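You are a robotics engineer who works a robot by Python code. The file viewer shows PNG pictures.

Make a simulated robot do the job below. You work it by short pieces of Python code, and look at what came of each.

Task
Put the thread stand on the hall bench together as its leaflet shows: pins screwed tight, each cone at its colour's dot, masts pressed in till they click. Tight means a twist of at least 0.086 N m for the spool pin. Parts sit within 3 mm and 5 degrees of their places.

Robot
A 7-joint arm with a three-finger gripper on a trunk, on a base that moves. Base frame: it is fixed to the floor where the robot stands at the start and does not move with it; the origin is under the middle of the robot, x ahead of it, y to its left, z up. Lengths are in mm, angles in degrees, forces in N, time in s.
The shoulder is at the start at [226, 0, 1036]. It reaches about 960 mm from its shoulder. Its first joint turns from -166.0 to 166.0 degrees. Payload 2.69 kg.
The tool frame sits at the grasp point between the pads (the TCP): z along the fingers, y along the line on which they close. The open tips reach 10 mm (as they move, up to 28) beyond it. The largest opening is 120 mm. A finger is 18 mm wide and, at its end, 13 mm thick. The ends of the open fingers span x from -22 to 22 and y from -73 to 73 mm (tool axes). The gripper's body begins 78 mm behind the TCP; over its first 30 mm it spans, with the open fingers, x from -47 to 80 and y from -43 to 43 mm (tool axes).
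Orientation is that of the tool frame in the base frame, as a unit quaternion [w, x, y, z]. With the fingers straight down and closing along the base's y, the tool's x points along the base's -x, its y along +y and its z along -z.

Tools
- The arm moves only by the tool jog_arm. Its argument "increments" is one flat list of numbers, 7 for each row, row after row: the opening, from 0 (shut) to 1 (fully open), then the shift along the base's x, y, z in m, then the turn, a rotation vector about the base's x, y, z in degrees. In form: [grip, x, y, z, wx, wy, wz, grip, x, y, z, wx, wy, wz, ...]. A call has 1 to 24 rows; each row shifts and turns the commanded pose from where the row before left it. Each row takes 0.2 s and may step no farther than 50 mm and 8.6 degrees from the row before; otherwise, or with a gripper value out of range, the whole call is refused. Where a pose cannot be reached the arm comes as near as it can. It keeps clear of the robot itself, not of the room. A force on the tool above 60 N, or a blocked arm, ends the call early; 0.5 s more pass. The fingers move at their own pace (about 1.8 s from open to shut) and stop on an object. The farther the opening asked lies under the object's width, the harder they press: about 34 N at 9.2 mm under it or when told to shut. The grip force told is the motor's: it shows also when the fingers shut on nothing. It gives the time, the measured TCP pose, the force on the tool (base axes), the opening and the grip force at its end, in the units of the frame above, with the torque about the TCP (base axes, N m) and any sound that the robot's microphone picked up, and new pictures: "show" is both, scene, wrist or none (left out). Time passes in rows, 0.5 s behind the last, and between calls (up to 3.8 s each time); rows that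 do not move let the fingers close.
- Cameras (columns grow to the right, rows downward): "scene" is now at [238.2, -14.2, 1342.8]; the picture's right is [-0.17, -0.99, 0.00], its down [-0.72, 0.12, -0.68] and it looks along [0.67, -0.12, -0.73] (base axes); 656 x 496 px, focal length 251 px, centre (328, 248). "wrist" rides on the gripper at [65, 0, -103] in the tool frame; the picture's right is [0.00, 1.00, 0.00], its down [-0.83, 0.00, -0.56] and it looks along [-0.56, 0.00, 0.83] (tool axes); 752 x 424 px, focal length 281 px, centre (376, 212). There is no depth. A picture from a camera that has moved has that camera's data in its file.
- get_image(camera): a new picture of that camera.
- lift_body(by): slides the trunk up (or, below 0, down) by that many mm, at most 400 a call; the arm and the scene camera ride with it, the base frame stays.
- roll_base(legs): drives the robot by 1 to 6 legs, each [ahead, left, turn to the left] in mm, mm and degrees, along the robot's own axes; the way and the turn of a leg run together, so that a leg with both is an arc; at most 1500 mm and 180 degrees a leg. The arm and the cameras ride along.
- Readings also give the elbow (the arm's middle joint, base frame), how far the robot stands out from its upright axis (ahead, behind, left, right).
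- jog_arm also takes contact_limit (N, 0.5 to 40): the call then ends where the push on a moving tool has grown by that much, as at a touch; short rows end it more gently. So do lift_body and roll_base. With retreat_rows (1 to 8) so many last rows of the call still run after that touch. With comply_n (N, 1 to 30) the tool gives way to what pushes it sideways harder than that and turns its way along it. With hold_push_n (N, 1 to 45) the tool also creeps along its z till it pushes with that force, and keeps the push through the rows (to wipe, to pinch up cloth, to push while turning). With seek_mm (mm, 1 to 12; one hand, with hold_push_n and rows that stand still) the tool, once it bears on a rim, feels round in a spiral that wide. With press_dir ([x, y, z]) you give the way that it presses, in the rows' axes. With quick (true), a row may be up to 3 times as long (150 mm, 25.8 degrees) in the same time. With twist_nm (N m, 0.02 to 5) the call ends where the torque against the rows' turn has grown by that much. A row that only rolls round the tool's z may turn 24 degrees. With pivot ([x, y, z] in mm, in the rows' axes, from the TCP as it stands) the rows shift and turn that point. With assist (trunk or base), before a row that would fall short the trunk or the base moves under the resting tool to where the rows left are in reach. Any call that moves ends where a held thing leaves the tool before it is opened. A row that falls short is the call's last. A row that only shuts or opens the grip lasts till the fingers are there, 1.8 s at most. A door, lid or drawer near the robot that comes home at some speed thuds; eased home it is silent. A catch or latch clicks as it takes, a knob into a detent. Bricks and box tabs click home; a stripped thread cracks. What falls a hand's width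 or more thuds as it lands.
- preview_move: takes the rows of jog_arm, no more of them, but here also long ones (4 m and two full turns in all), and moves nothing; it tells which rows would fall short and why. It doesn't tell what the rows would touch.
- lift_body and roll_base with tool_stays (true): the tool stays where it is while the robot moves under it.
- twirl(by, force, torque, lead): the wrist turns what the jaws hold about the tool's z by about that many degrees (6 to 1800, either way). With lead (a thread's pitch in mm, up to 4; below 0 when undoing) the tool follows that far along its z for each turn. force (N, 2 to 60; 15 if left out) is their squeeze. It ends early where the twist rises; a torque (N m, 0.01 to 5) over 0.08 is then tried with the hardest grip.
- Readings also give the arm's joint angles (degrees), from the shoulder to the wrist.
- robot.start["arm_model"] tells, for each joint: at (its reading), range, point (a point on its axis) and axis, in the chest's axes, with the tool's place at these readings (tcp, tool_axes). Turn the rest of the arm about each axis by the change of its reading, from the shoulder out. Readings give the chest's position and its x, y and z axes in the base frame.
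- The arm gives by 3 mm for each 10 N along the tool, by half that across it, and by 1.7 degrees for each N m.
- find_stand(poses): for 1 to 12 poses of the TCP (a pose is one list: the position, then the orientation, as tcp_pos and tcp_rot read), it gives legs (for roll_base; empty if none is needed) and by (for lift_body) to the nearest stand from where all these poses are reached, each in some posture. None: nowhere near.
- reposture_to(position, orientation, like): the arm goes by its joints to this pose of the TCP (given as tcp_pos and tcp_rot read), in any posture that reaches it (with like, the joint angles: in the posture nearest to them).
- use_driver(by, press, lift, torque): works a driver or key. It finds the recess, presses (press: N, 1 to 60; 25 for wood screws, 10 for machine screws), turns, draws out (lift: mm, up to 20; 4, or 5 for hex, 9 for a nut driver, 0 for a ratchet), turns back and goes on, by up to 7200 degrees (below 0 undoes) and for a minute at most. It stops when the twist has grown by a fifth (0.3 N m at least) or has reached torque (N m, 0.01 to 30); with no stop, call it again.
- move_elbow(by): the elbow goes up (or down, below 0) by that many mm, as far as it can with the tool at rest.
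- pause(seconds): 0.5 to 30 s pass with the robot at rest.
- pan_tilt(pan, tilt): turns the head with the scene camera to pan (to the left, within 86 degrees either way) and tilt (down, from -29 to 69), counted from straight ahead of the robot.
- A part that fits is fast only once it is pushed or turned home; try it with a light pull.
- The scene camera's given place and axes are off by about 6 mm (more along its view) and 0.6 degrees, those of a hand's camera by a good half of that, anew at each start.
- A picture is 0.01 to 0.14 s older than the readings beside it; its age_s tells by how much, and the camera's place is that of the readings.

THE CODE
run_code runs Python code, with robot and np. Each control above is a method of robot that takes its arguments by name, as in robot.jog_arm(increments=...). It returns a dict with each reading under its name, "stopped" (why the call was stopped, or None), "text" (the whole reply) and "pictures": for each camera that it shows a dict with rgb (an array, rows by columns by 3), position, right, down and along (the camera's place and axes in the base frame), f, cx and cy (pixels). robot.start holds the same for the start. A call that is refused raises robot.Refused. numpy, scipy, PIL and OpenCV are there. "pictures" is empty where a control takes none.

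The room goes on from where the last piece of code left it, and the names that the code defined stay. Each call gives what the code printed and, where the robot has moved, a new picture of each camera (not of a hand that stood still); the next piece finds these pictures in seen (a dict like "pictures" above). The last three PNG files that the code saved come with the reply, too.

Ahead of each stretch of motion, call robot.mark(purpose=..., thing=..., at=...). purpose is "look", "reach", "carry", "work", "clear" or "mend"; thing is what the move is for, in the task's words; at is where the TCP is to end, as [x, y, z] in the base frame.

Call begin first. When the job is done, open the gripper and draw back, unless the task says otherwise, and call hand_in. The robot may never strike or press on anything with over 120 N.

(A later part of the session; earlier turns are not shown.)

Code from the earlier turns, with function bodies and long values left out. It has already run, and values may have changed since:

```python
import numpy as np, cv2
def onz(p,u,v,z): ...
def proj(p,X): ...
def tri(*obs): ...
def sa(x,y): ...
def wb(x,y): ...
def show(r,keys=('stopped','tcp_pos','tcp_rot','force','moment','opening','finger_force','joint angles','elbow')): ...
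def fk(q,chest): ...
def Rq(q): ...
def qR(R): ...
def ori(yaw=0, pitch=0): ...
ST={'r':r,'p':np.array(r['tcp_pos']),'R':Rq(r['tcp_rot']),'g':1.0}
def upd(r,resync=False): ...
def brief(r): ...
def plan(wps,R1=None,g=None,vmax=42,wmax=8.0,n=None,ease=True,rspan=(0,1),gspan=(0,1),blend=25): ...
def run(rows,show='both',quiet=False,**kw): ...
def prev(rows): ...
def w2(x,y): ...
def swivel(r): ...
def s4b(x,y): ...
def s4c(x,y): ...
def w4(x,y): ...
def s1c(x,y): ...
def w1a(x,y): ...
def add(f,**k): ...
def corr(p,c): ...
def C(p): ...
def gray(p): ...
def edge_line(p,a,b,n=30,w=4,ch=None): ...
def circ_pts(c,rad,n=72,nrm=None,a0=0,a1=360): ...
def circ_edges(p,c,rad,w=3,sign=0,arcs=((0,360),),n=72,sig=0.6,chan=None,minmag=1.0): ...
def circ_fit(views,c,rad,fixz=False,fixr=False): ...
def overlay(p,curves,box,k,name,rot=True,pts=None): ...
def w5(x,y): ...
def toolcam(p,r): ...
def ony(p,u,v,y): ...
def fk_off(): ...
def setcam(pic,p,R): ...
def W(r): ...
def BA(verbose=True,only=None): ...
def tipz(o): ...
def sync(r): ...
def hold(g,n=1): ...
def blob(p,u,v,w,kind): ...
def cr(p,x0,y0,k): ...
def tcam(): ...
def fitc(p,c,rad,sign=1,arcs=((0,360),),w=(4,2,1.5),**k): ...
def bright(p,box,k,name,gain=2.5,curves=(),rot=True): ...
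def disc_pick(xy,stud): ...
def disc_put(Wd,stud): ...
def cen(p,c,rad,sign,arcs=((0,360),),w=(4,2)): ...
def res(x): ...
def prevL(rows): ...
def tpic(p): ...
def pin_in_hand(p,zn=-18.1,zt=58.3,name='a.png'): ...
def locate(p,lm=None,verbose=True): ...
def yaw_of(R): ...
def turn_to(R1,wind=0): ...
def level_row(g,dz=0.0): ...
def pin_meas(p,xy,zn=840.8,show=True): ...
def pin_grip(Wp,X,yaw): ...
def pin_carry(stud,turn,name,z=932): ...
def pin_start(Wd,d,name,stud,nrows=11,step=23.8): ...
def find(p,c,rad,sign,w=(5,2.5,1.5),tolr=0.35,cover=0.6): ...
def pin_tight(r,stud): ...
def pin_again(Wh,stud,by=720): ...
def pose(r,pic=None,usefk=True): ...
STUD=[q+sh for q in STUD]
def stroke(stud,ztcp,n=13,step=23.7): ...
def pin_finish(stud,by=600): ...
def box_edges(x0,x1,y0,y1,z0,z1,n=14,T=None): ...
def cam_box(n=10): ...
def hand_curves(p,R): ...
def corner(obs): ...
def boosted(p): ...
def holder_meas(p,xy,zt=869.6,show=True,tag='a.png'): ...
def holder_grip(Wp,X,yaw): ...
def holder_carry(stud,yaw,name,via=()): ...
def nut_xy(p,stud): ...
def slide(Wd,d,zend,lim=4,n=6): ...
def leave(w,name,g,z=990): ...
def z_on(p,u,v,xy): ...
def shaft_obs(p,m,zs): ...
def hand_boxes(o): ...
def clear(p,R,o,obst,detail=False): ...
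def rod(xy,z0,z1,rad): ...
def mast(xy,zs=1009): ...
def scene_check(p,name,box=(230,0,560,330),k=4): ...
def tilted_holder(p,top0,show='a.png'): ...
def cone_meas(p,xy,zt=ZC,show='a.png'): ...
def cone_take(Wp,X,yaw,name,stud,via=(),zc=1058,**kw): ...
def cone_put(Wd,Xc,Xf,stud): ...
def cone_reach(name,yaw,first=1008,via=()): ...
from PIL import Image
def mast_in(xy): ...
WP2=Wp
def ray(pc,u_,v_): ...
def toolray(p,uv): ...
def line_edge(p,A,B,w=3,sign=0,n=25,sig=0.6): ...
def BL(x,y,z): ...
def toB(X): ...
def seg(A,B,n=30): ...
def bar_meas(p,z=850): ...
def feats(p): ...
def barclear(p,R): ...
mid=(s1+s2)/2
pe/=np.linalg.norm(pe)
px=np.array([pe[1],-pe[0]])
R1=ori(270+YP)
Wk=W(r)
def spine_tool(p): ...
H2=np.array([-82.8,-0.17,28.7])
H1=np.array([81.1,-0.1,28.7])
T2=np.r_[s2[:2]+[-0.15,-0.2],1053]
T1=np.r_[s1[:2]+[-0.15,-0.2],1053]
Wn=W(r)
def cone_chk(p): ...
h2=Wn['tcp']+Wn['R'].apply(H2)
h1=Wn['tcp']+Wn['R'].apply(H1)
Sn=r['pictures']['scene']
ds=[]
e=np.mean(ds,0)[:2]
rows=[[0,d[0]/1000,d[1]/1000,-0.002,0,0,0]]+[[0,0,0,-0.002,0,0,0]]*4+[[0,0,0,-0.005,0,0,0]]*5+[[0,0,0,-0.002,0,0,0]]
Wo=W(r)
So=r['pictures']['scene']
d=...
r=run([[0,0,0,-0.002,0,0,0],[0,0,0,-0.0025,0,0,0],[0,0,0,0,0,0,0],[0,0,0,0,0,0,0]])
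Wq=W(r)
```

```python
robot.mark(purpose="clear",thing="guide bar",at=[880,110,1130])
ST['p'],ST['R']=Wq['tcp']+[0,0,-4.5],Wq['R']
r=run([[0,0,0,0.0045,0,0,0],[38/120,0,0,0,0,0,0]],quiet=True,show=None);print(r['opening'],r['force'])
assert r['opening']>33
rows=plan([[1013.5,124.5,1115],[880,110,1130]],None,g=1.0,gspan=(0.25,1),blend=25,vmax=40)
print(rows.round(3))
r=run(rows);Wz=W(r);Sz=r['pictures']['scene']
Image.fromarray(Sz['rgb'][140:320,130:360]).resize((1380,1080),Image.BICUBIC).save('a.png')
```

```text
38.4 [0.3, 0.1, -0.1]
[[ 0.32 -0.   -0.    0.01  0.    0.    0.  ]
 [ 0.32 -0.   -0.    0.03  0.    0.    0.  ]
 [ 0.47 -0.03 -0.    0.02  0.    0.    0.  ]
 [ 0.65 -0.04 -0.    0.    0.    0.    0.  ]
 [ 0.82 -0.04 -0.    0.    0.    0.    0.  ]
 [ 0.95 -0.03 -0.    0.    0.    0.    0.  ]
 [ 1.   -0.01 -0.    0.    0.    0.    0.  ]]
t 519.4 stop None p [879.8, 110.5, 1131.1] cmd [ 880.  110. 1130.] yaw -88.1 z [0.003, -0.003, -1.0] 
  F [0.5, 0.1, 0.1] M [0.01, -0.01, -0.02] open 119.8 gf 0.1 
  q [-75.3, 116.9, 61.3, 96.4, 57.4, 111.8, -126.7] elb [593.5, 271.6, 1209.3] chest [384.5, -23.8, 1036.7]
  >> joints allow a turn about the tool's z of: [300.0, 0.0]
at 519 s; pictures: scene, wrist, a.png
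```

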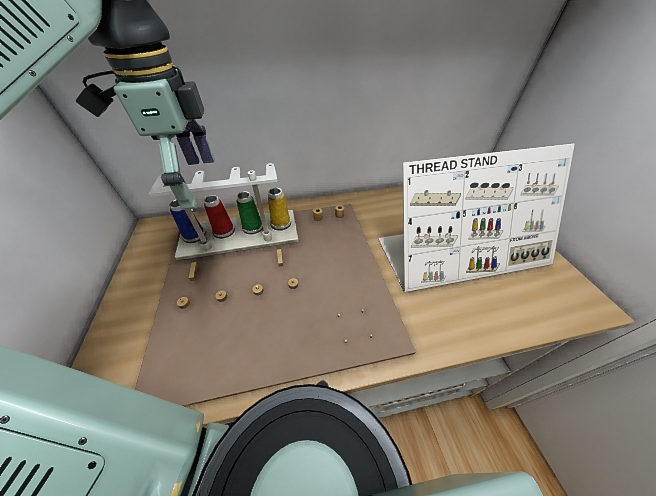

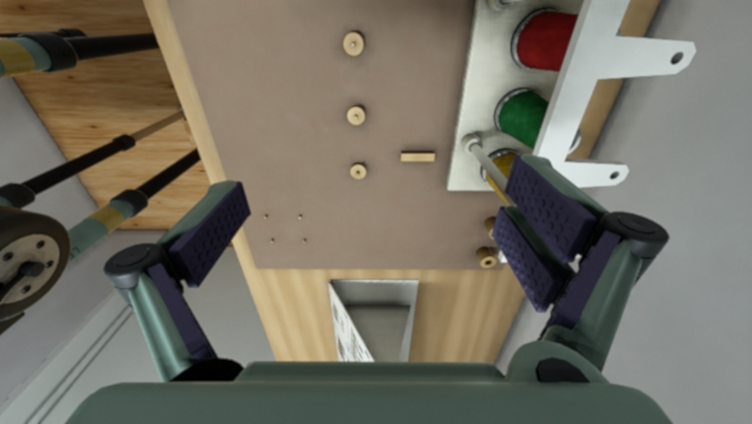

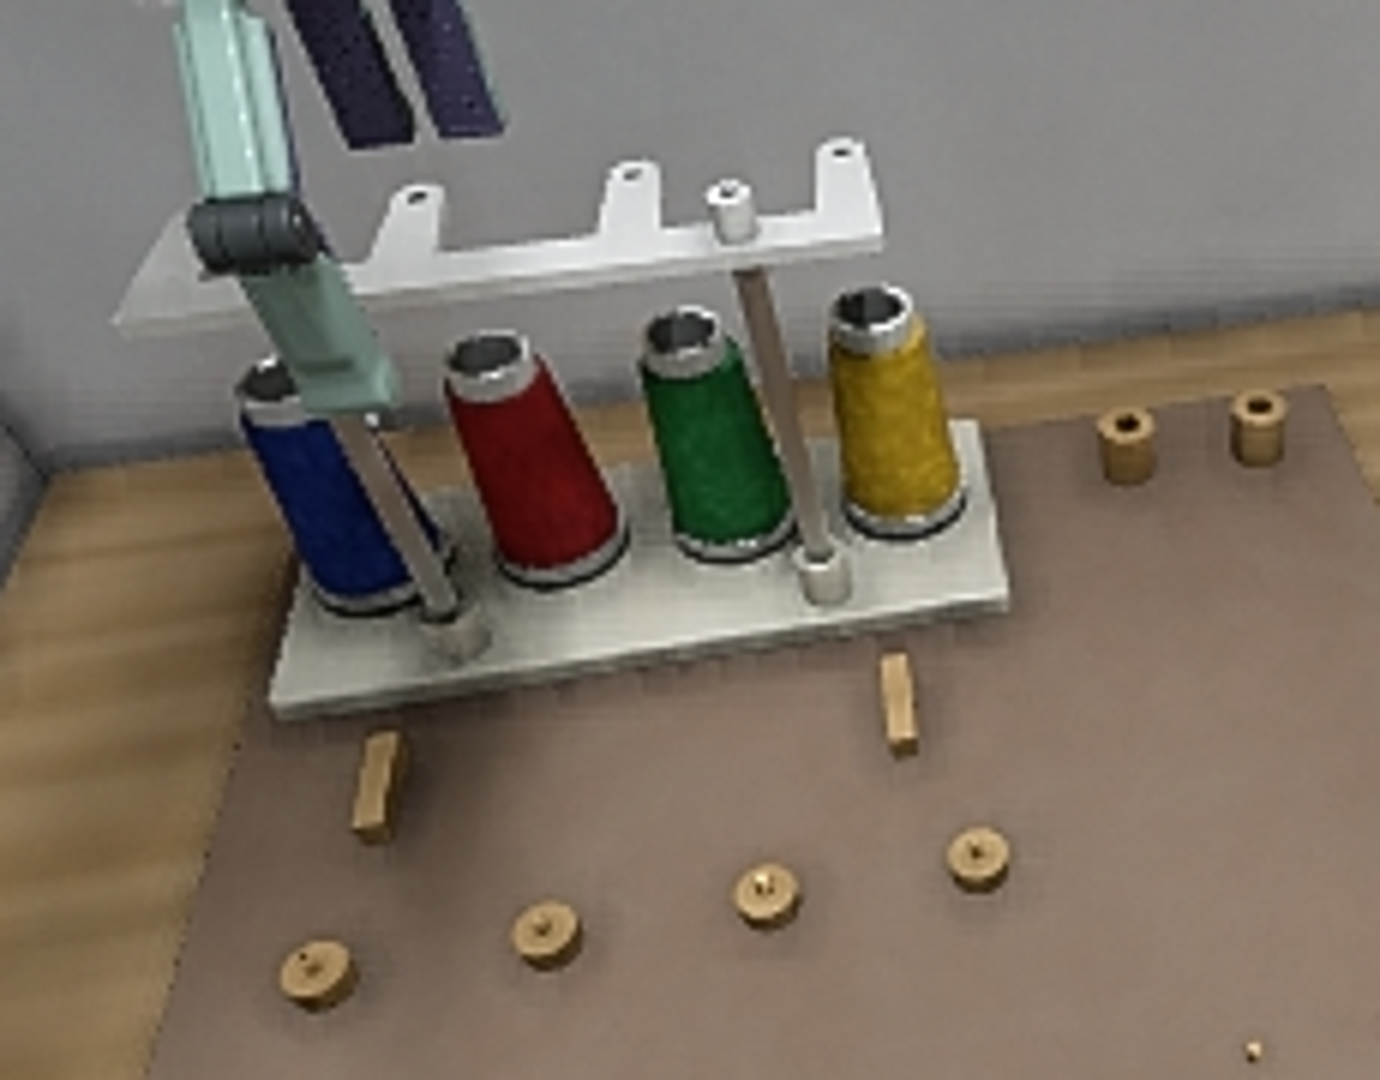

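```python
for i in (1,2):
    c0=np.r_[STUD[i][:2]-0.6*px,1034]
    a=fitc(Wz,c0,3.3,sign=0,fixz=True,w=(4,1.5,1.2));print('eyelet',i,a[0],a[0][:2]-STUD[i][:2],a[1])
A=np.r_[mid[:2]-11*px-10*pe,1034];B=np.r_[mid[:2]-11*px+60*pe,1034]
E=line_edge(Wz,A,B,w=3);Q=np.array([onz(C(Wz),e[0],e[1],1034) for e in E]);print('spine edge',np.median((Q[:,:2]-mid[:2])@px))
ims=[robot.get_image(camera='scene')['pictures']['scene']['rgb'].astype(float) for _ in range(4)]
im=np.mean(ims,0).astype(np.uint8)
Image.fromarray(im[140:300,395:585]).resize((1520,1280),Image.LANCZOS).save('a.png')
Image.fromarray(Wz['rgb'][0:280,430:720]).resize((1160,1120),Image.BICUBIC).save('b.png')
```

```text
eyelet 1 [1069.83   85.97 1034.  ] [-0.99  0.47] 2.9501955651024647
eyelet 2 [1066.67  167.39 1034.  ] [-1.02 -0.01] 3.2142624425330215
spine edge -10.927246218184436
at 519 s; pictures: a.png, b.png
```

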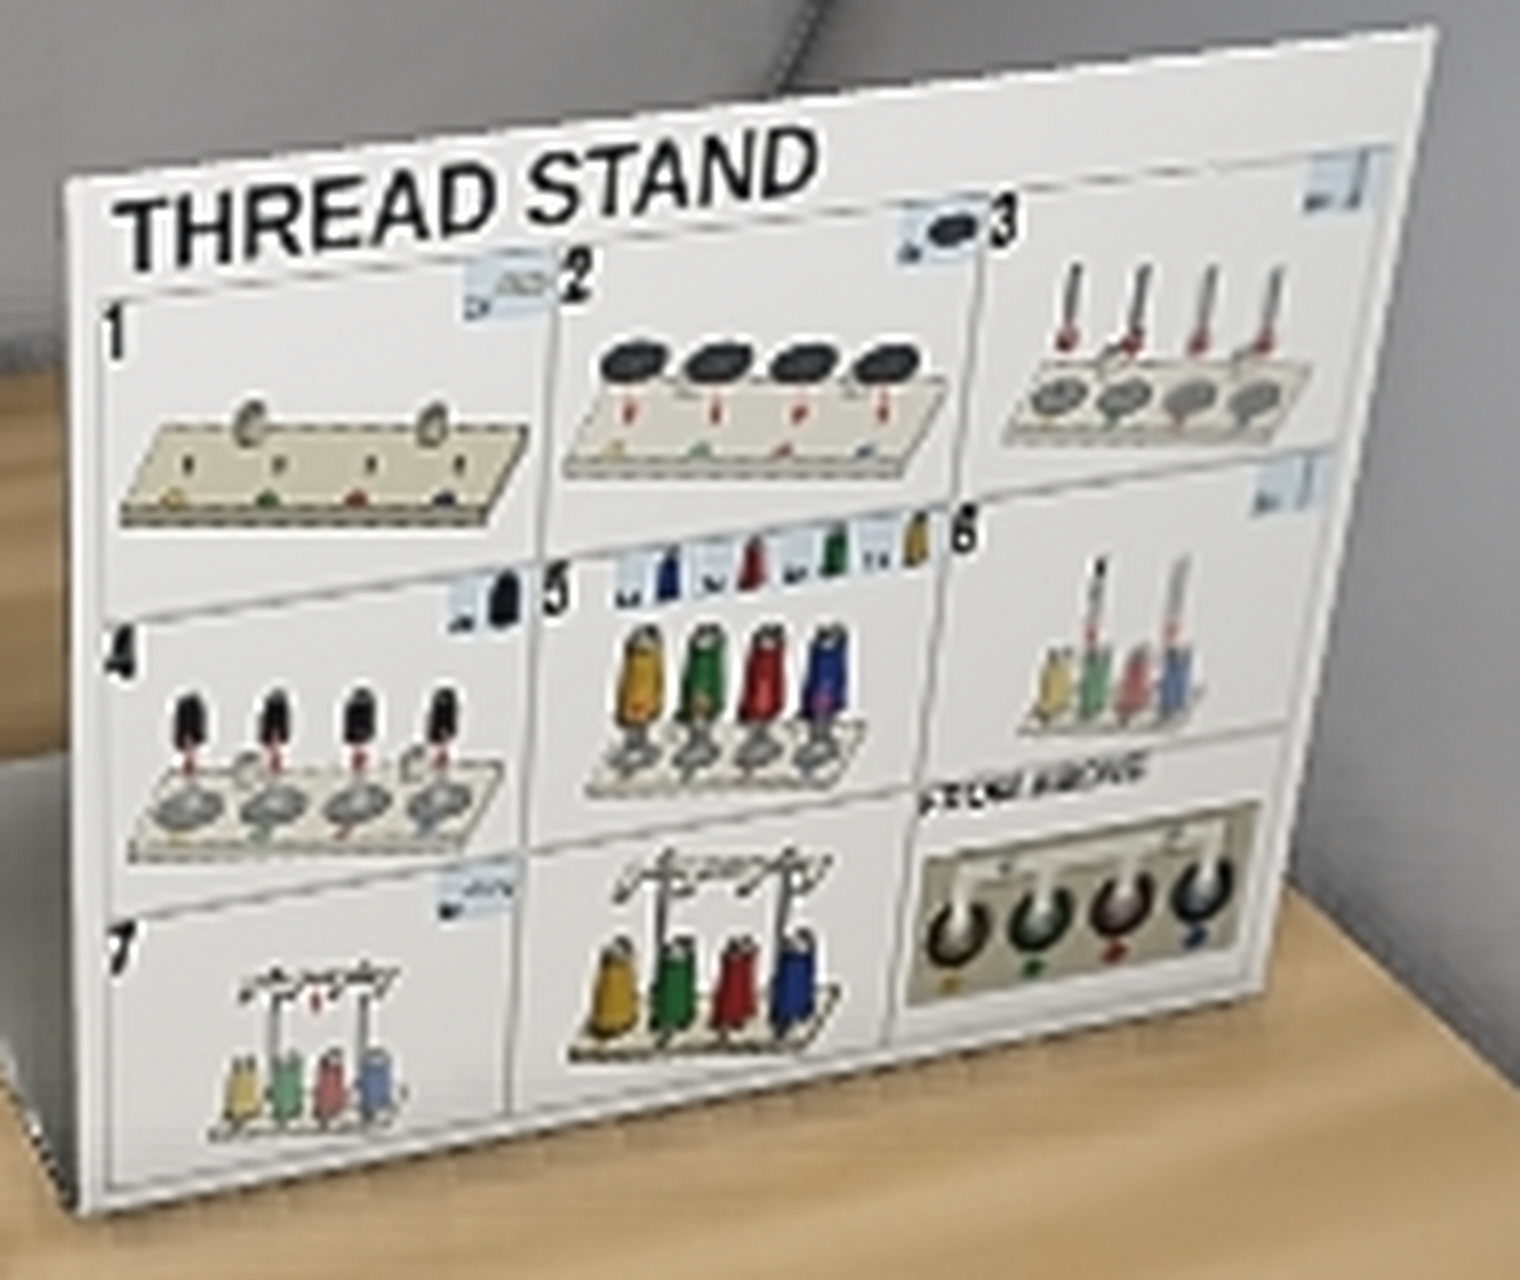

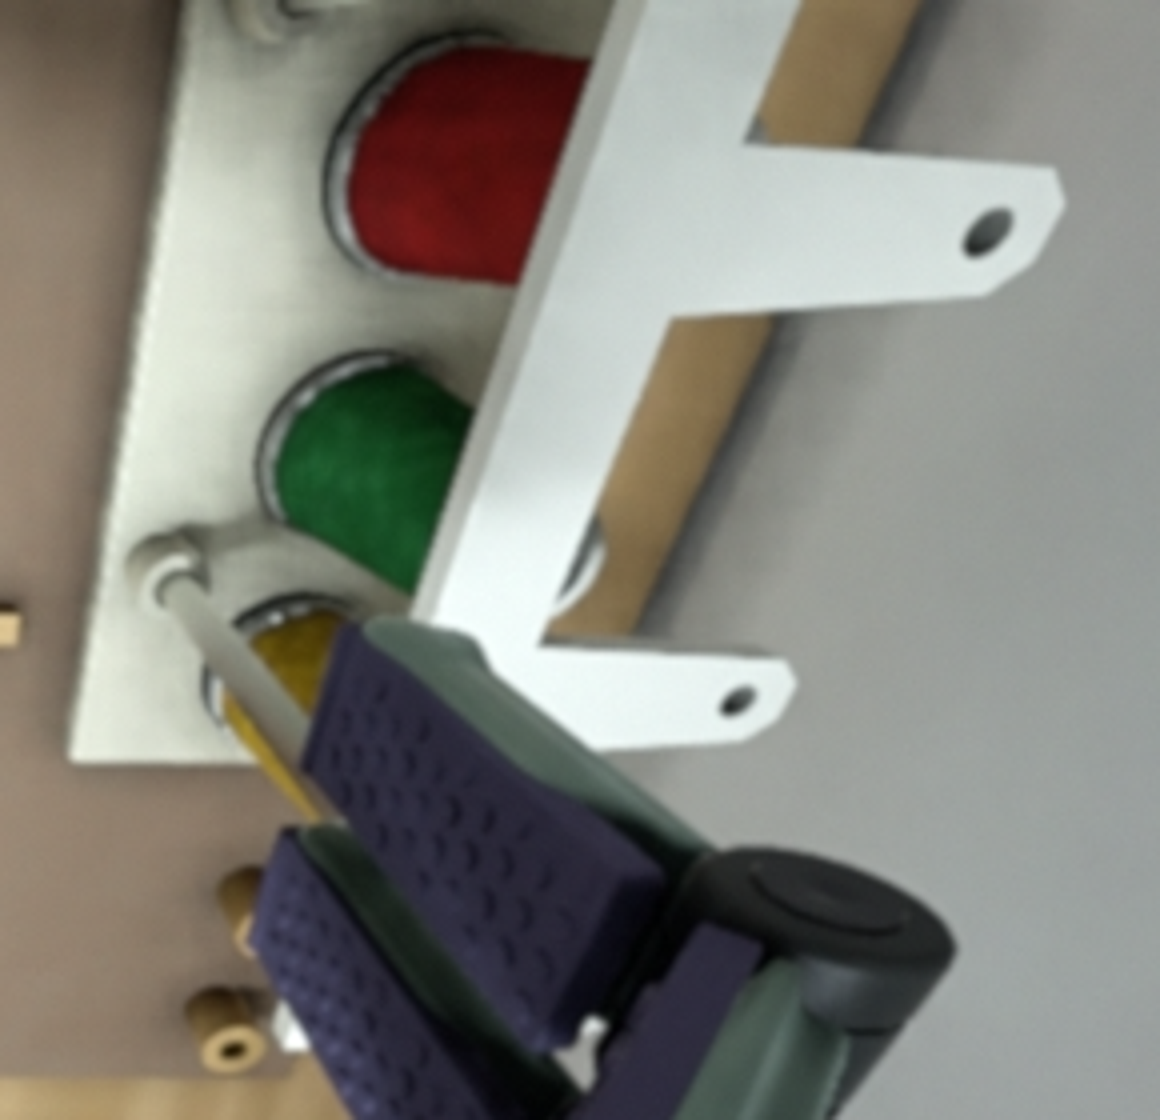

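Request:
hand_in()

```text
Handed in.
```

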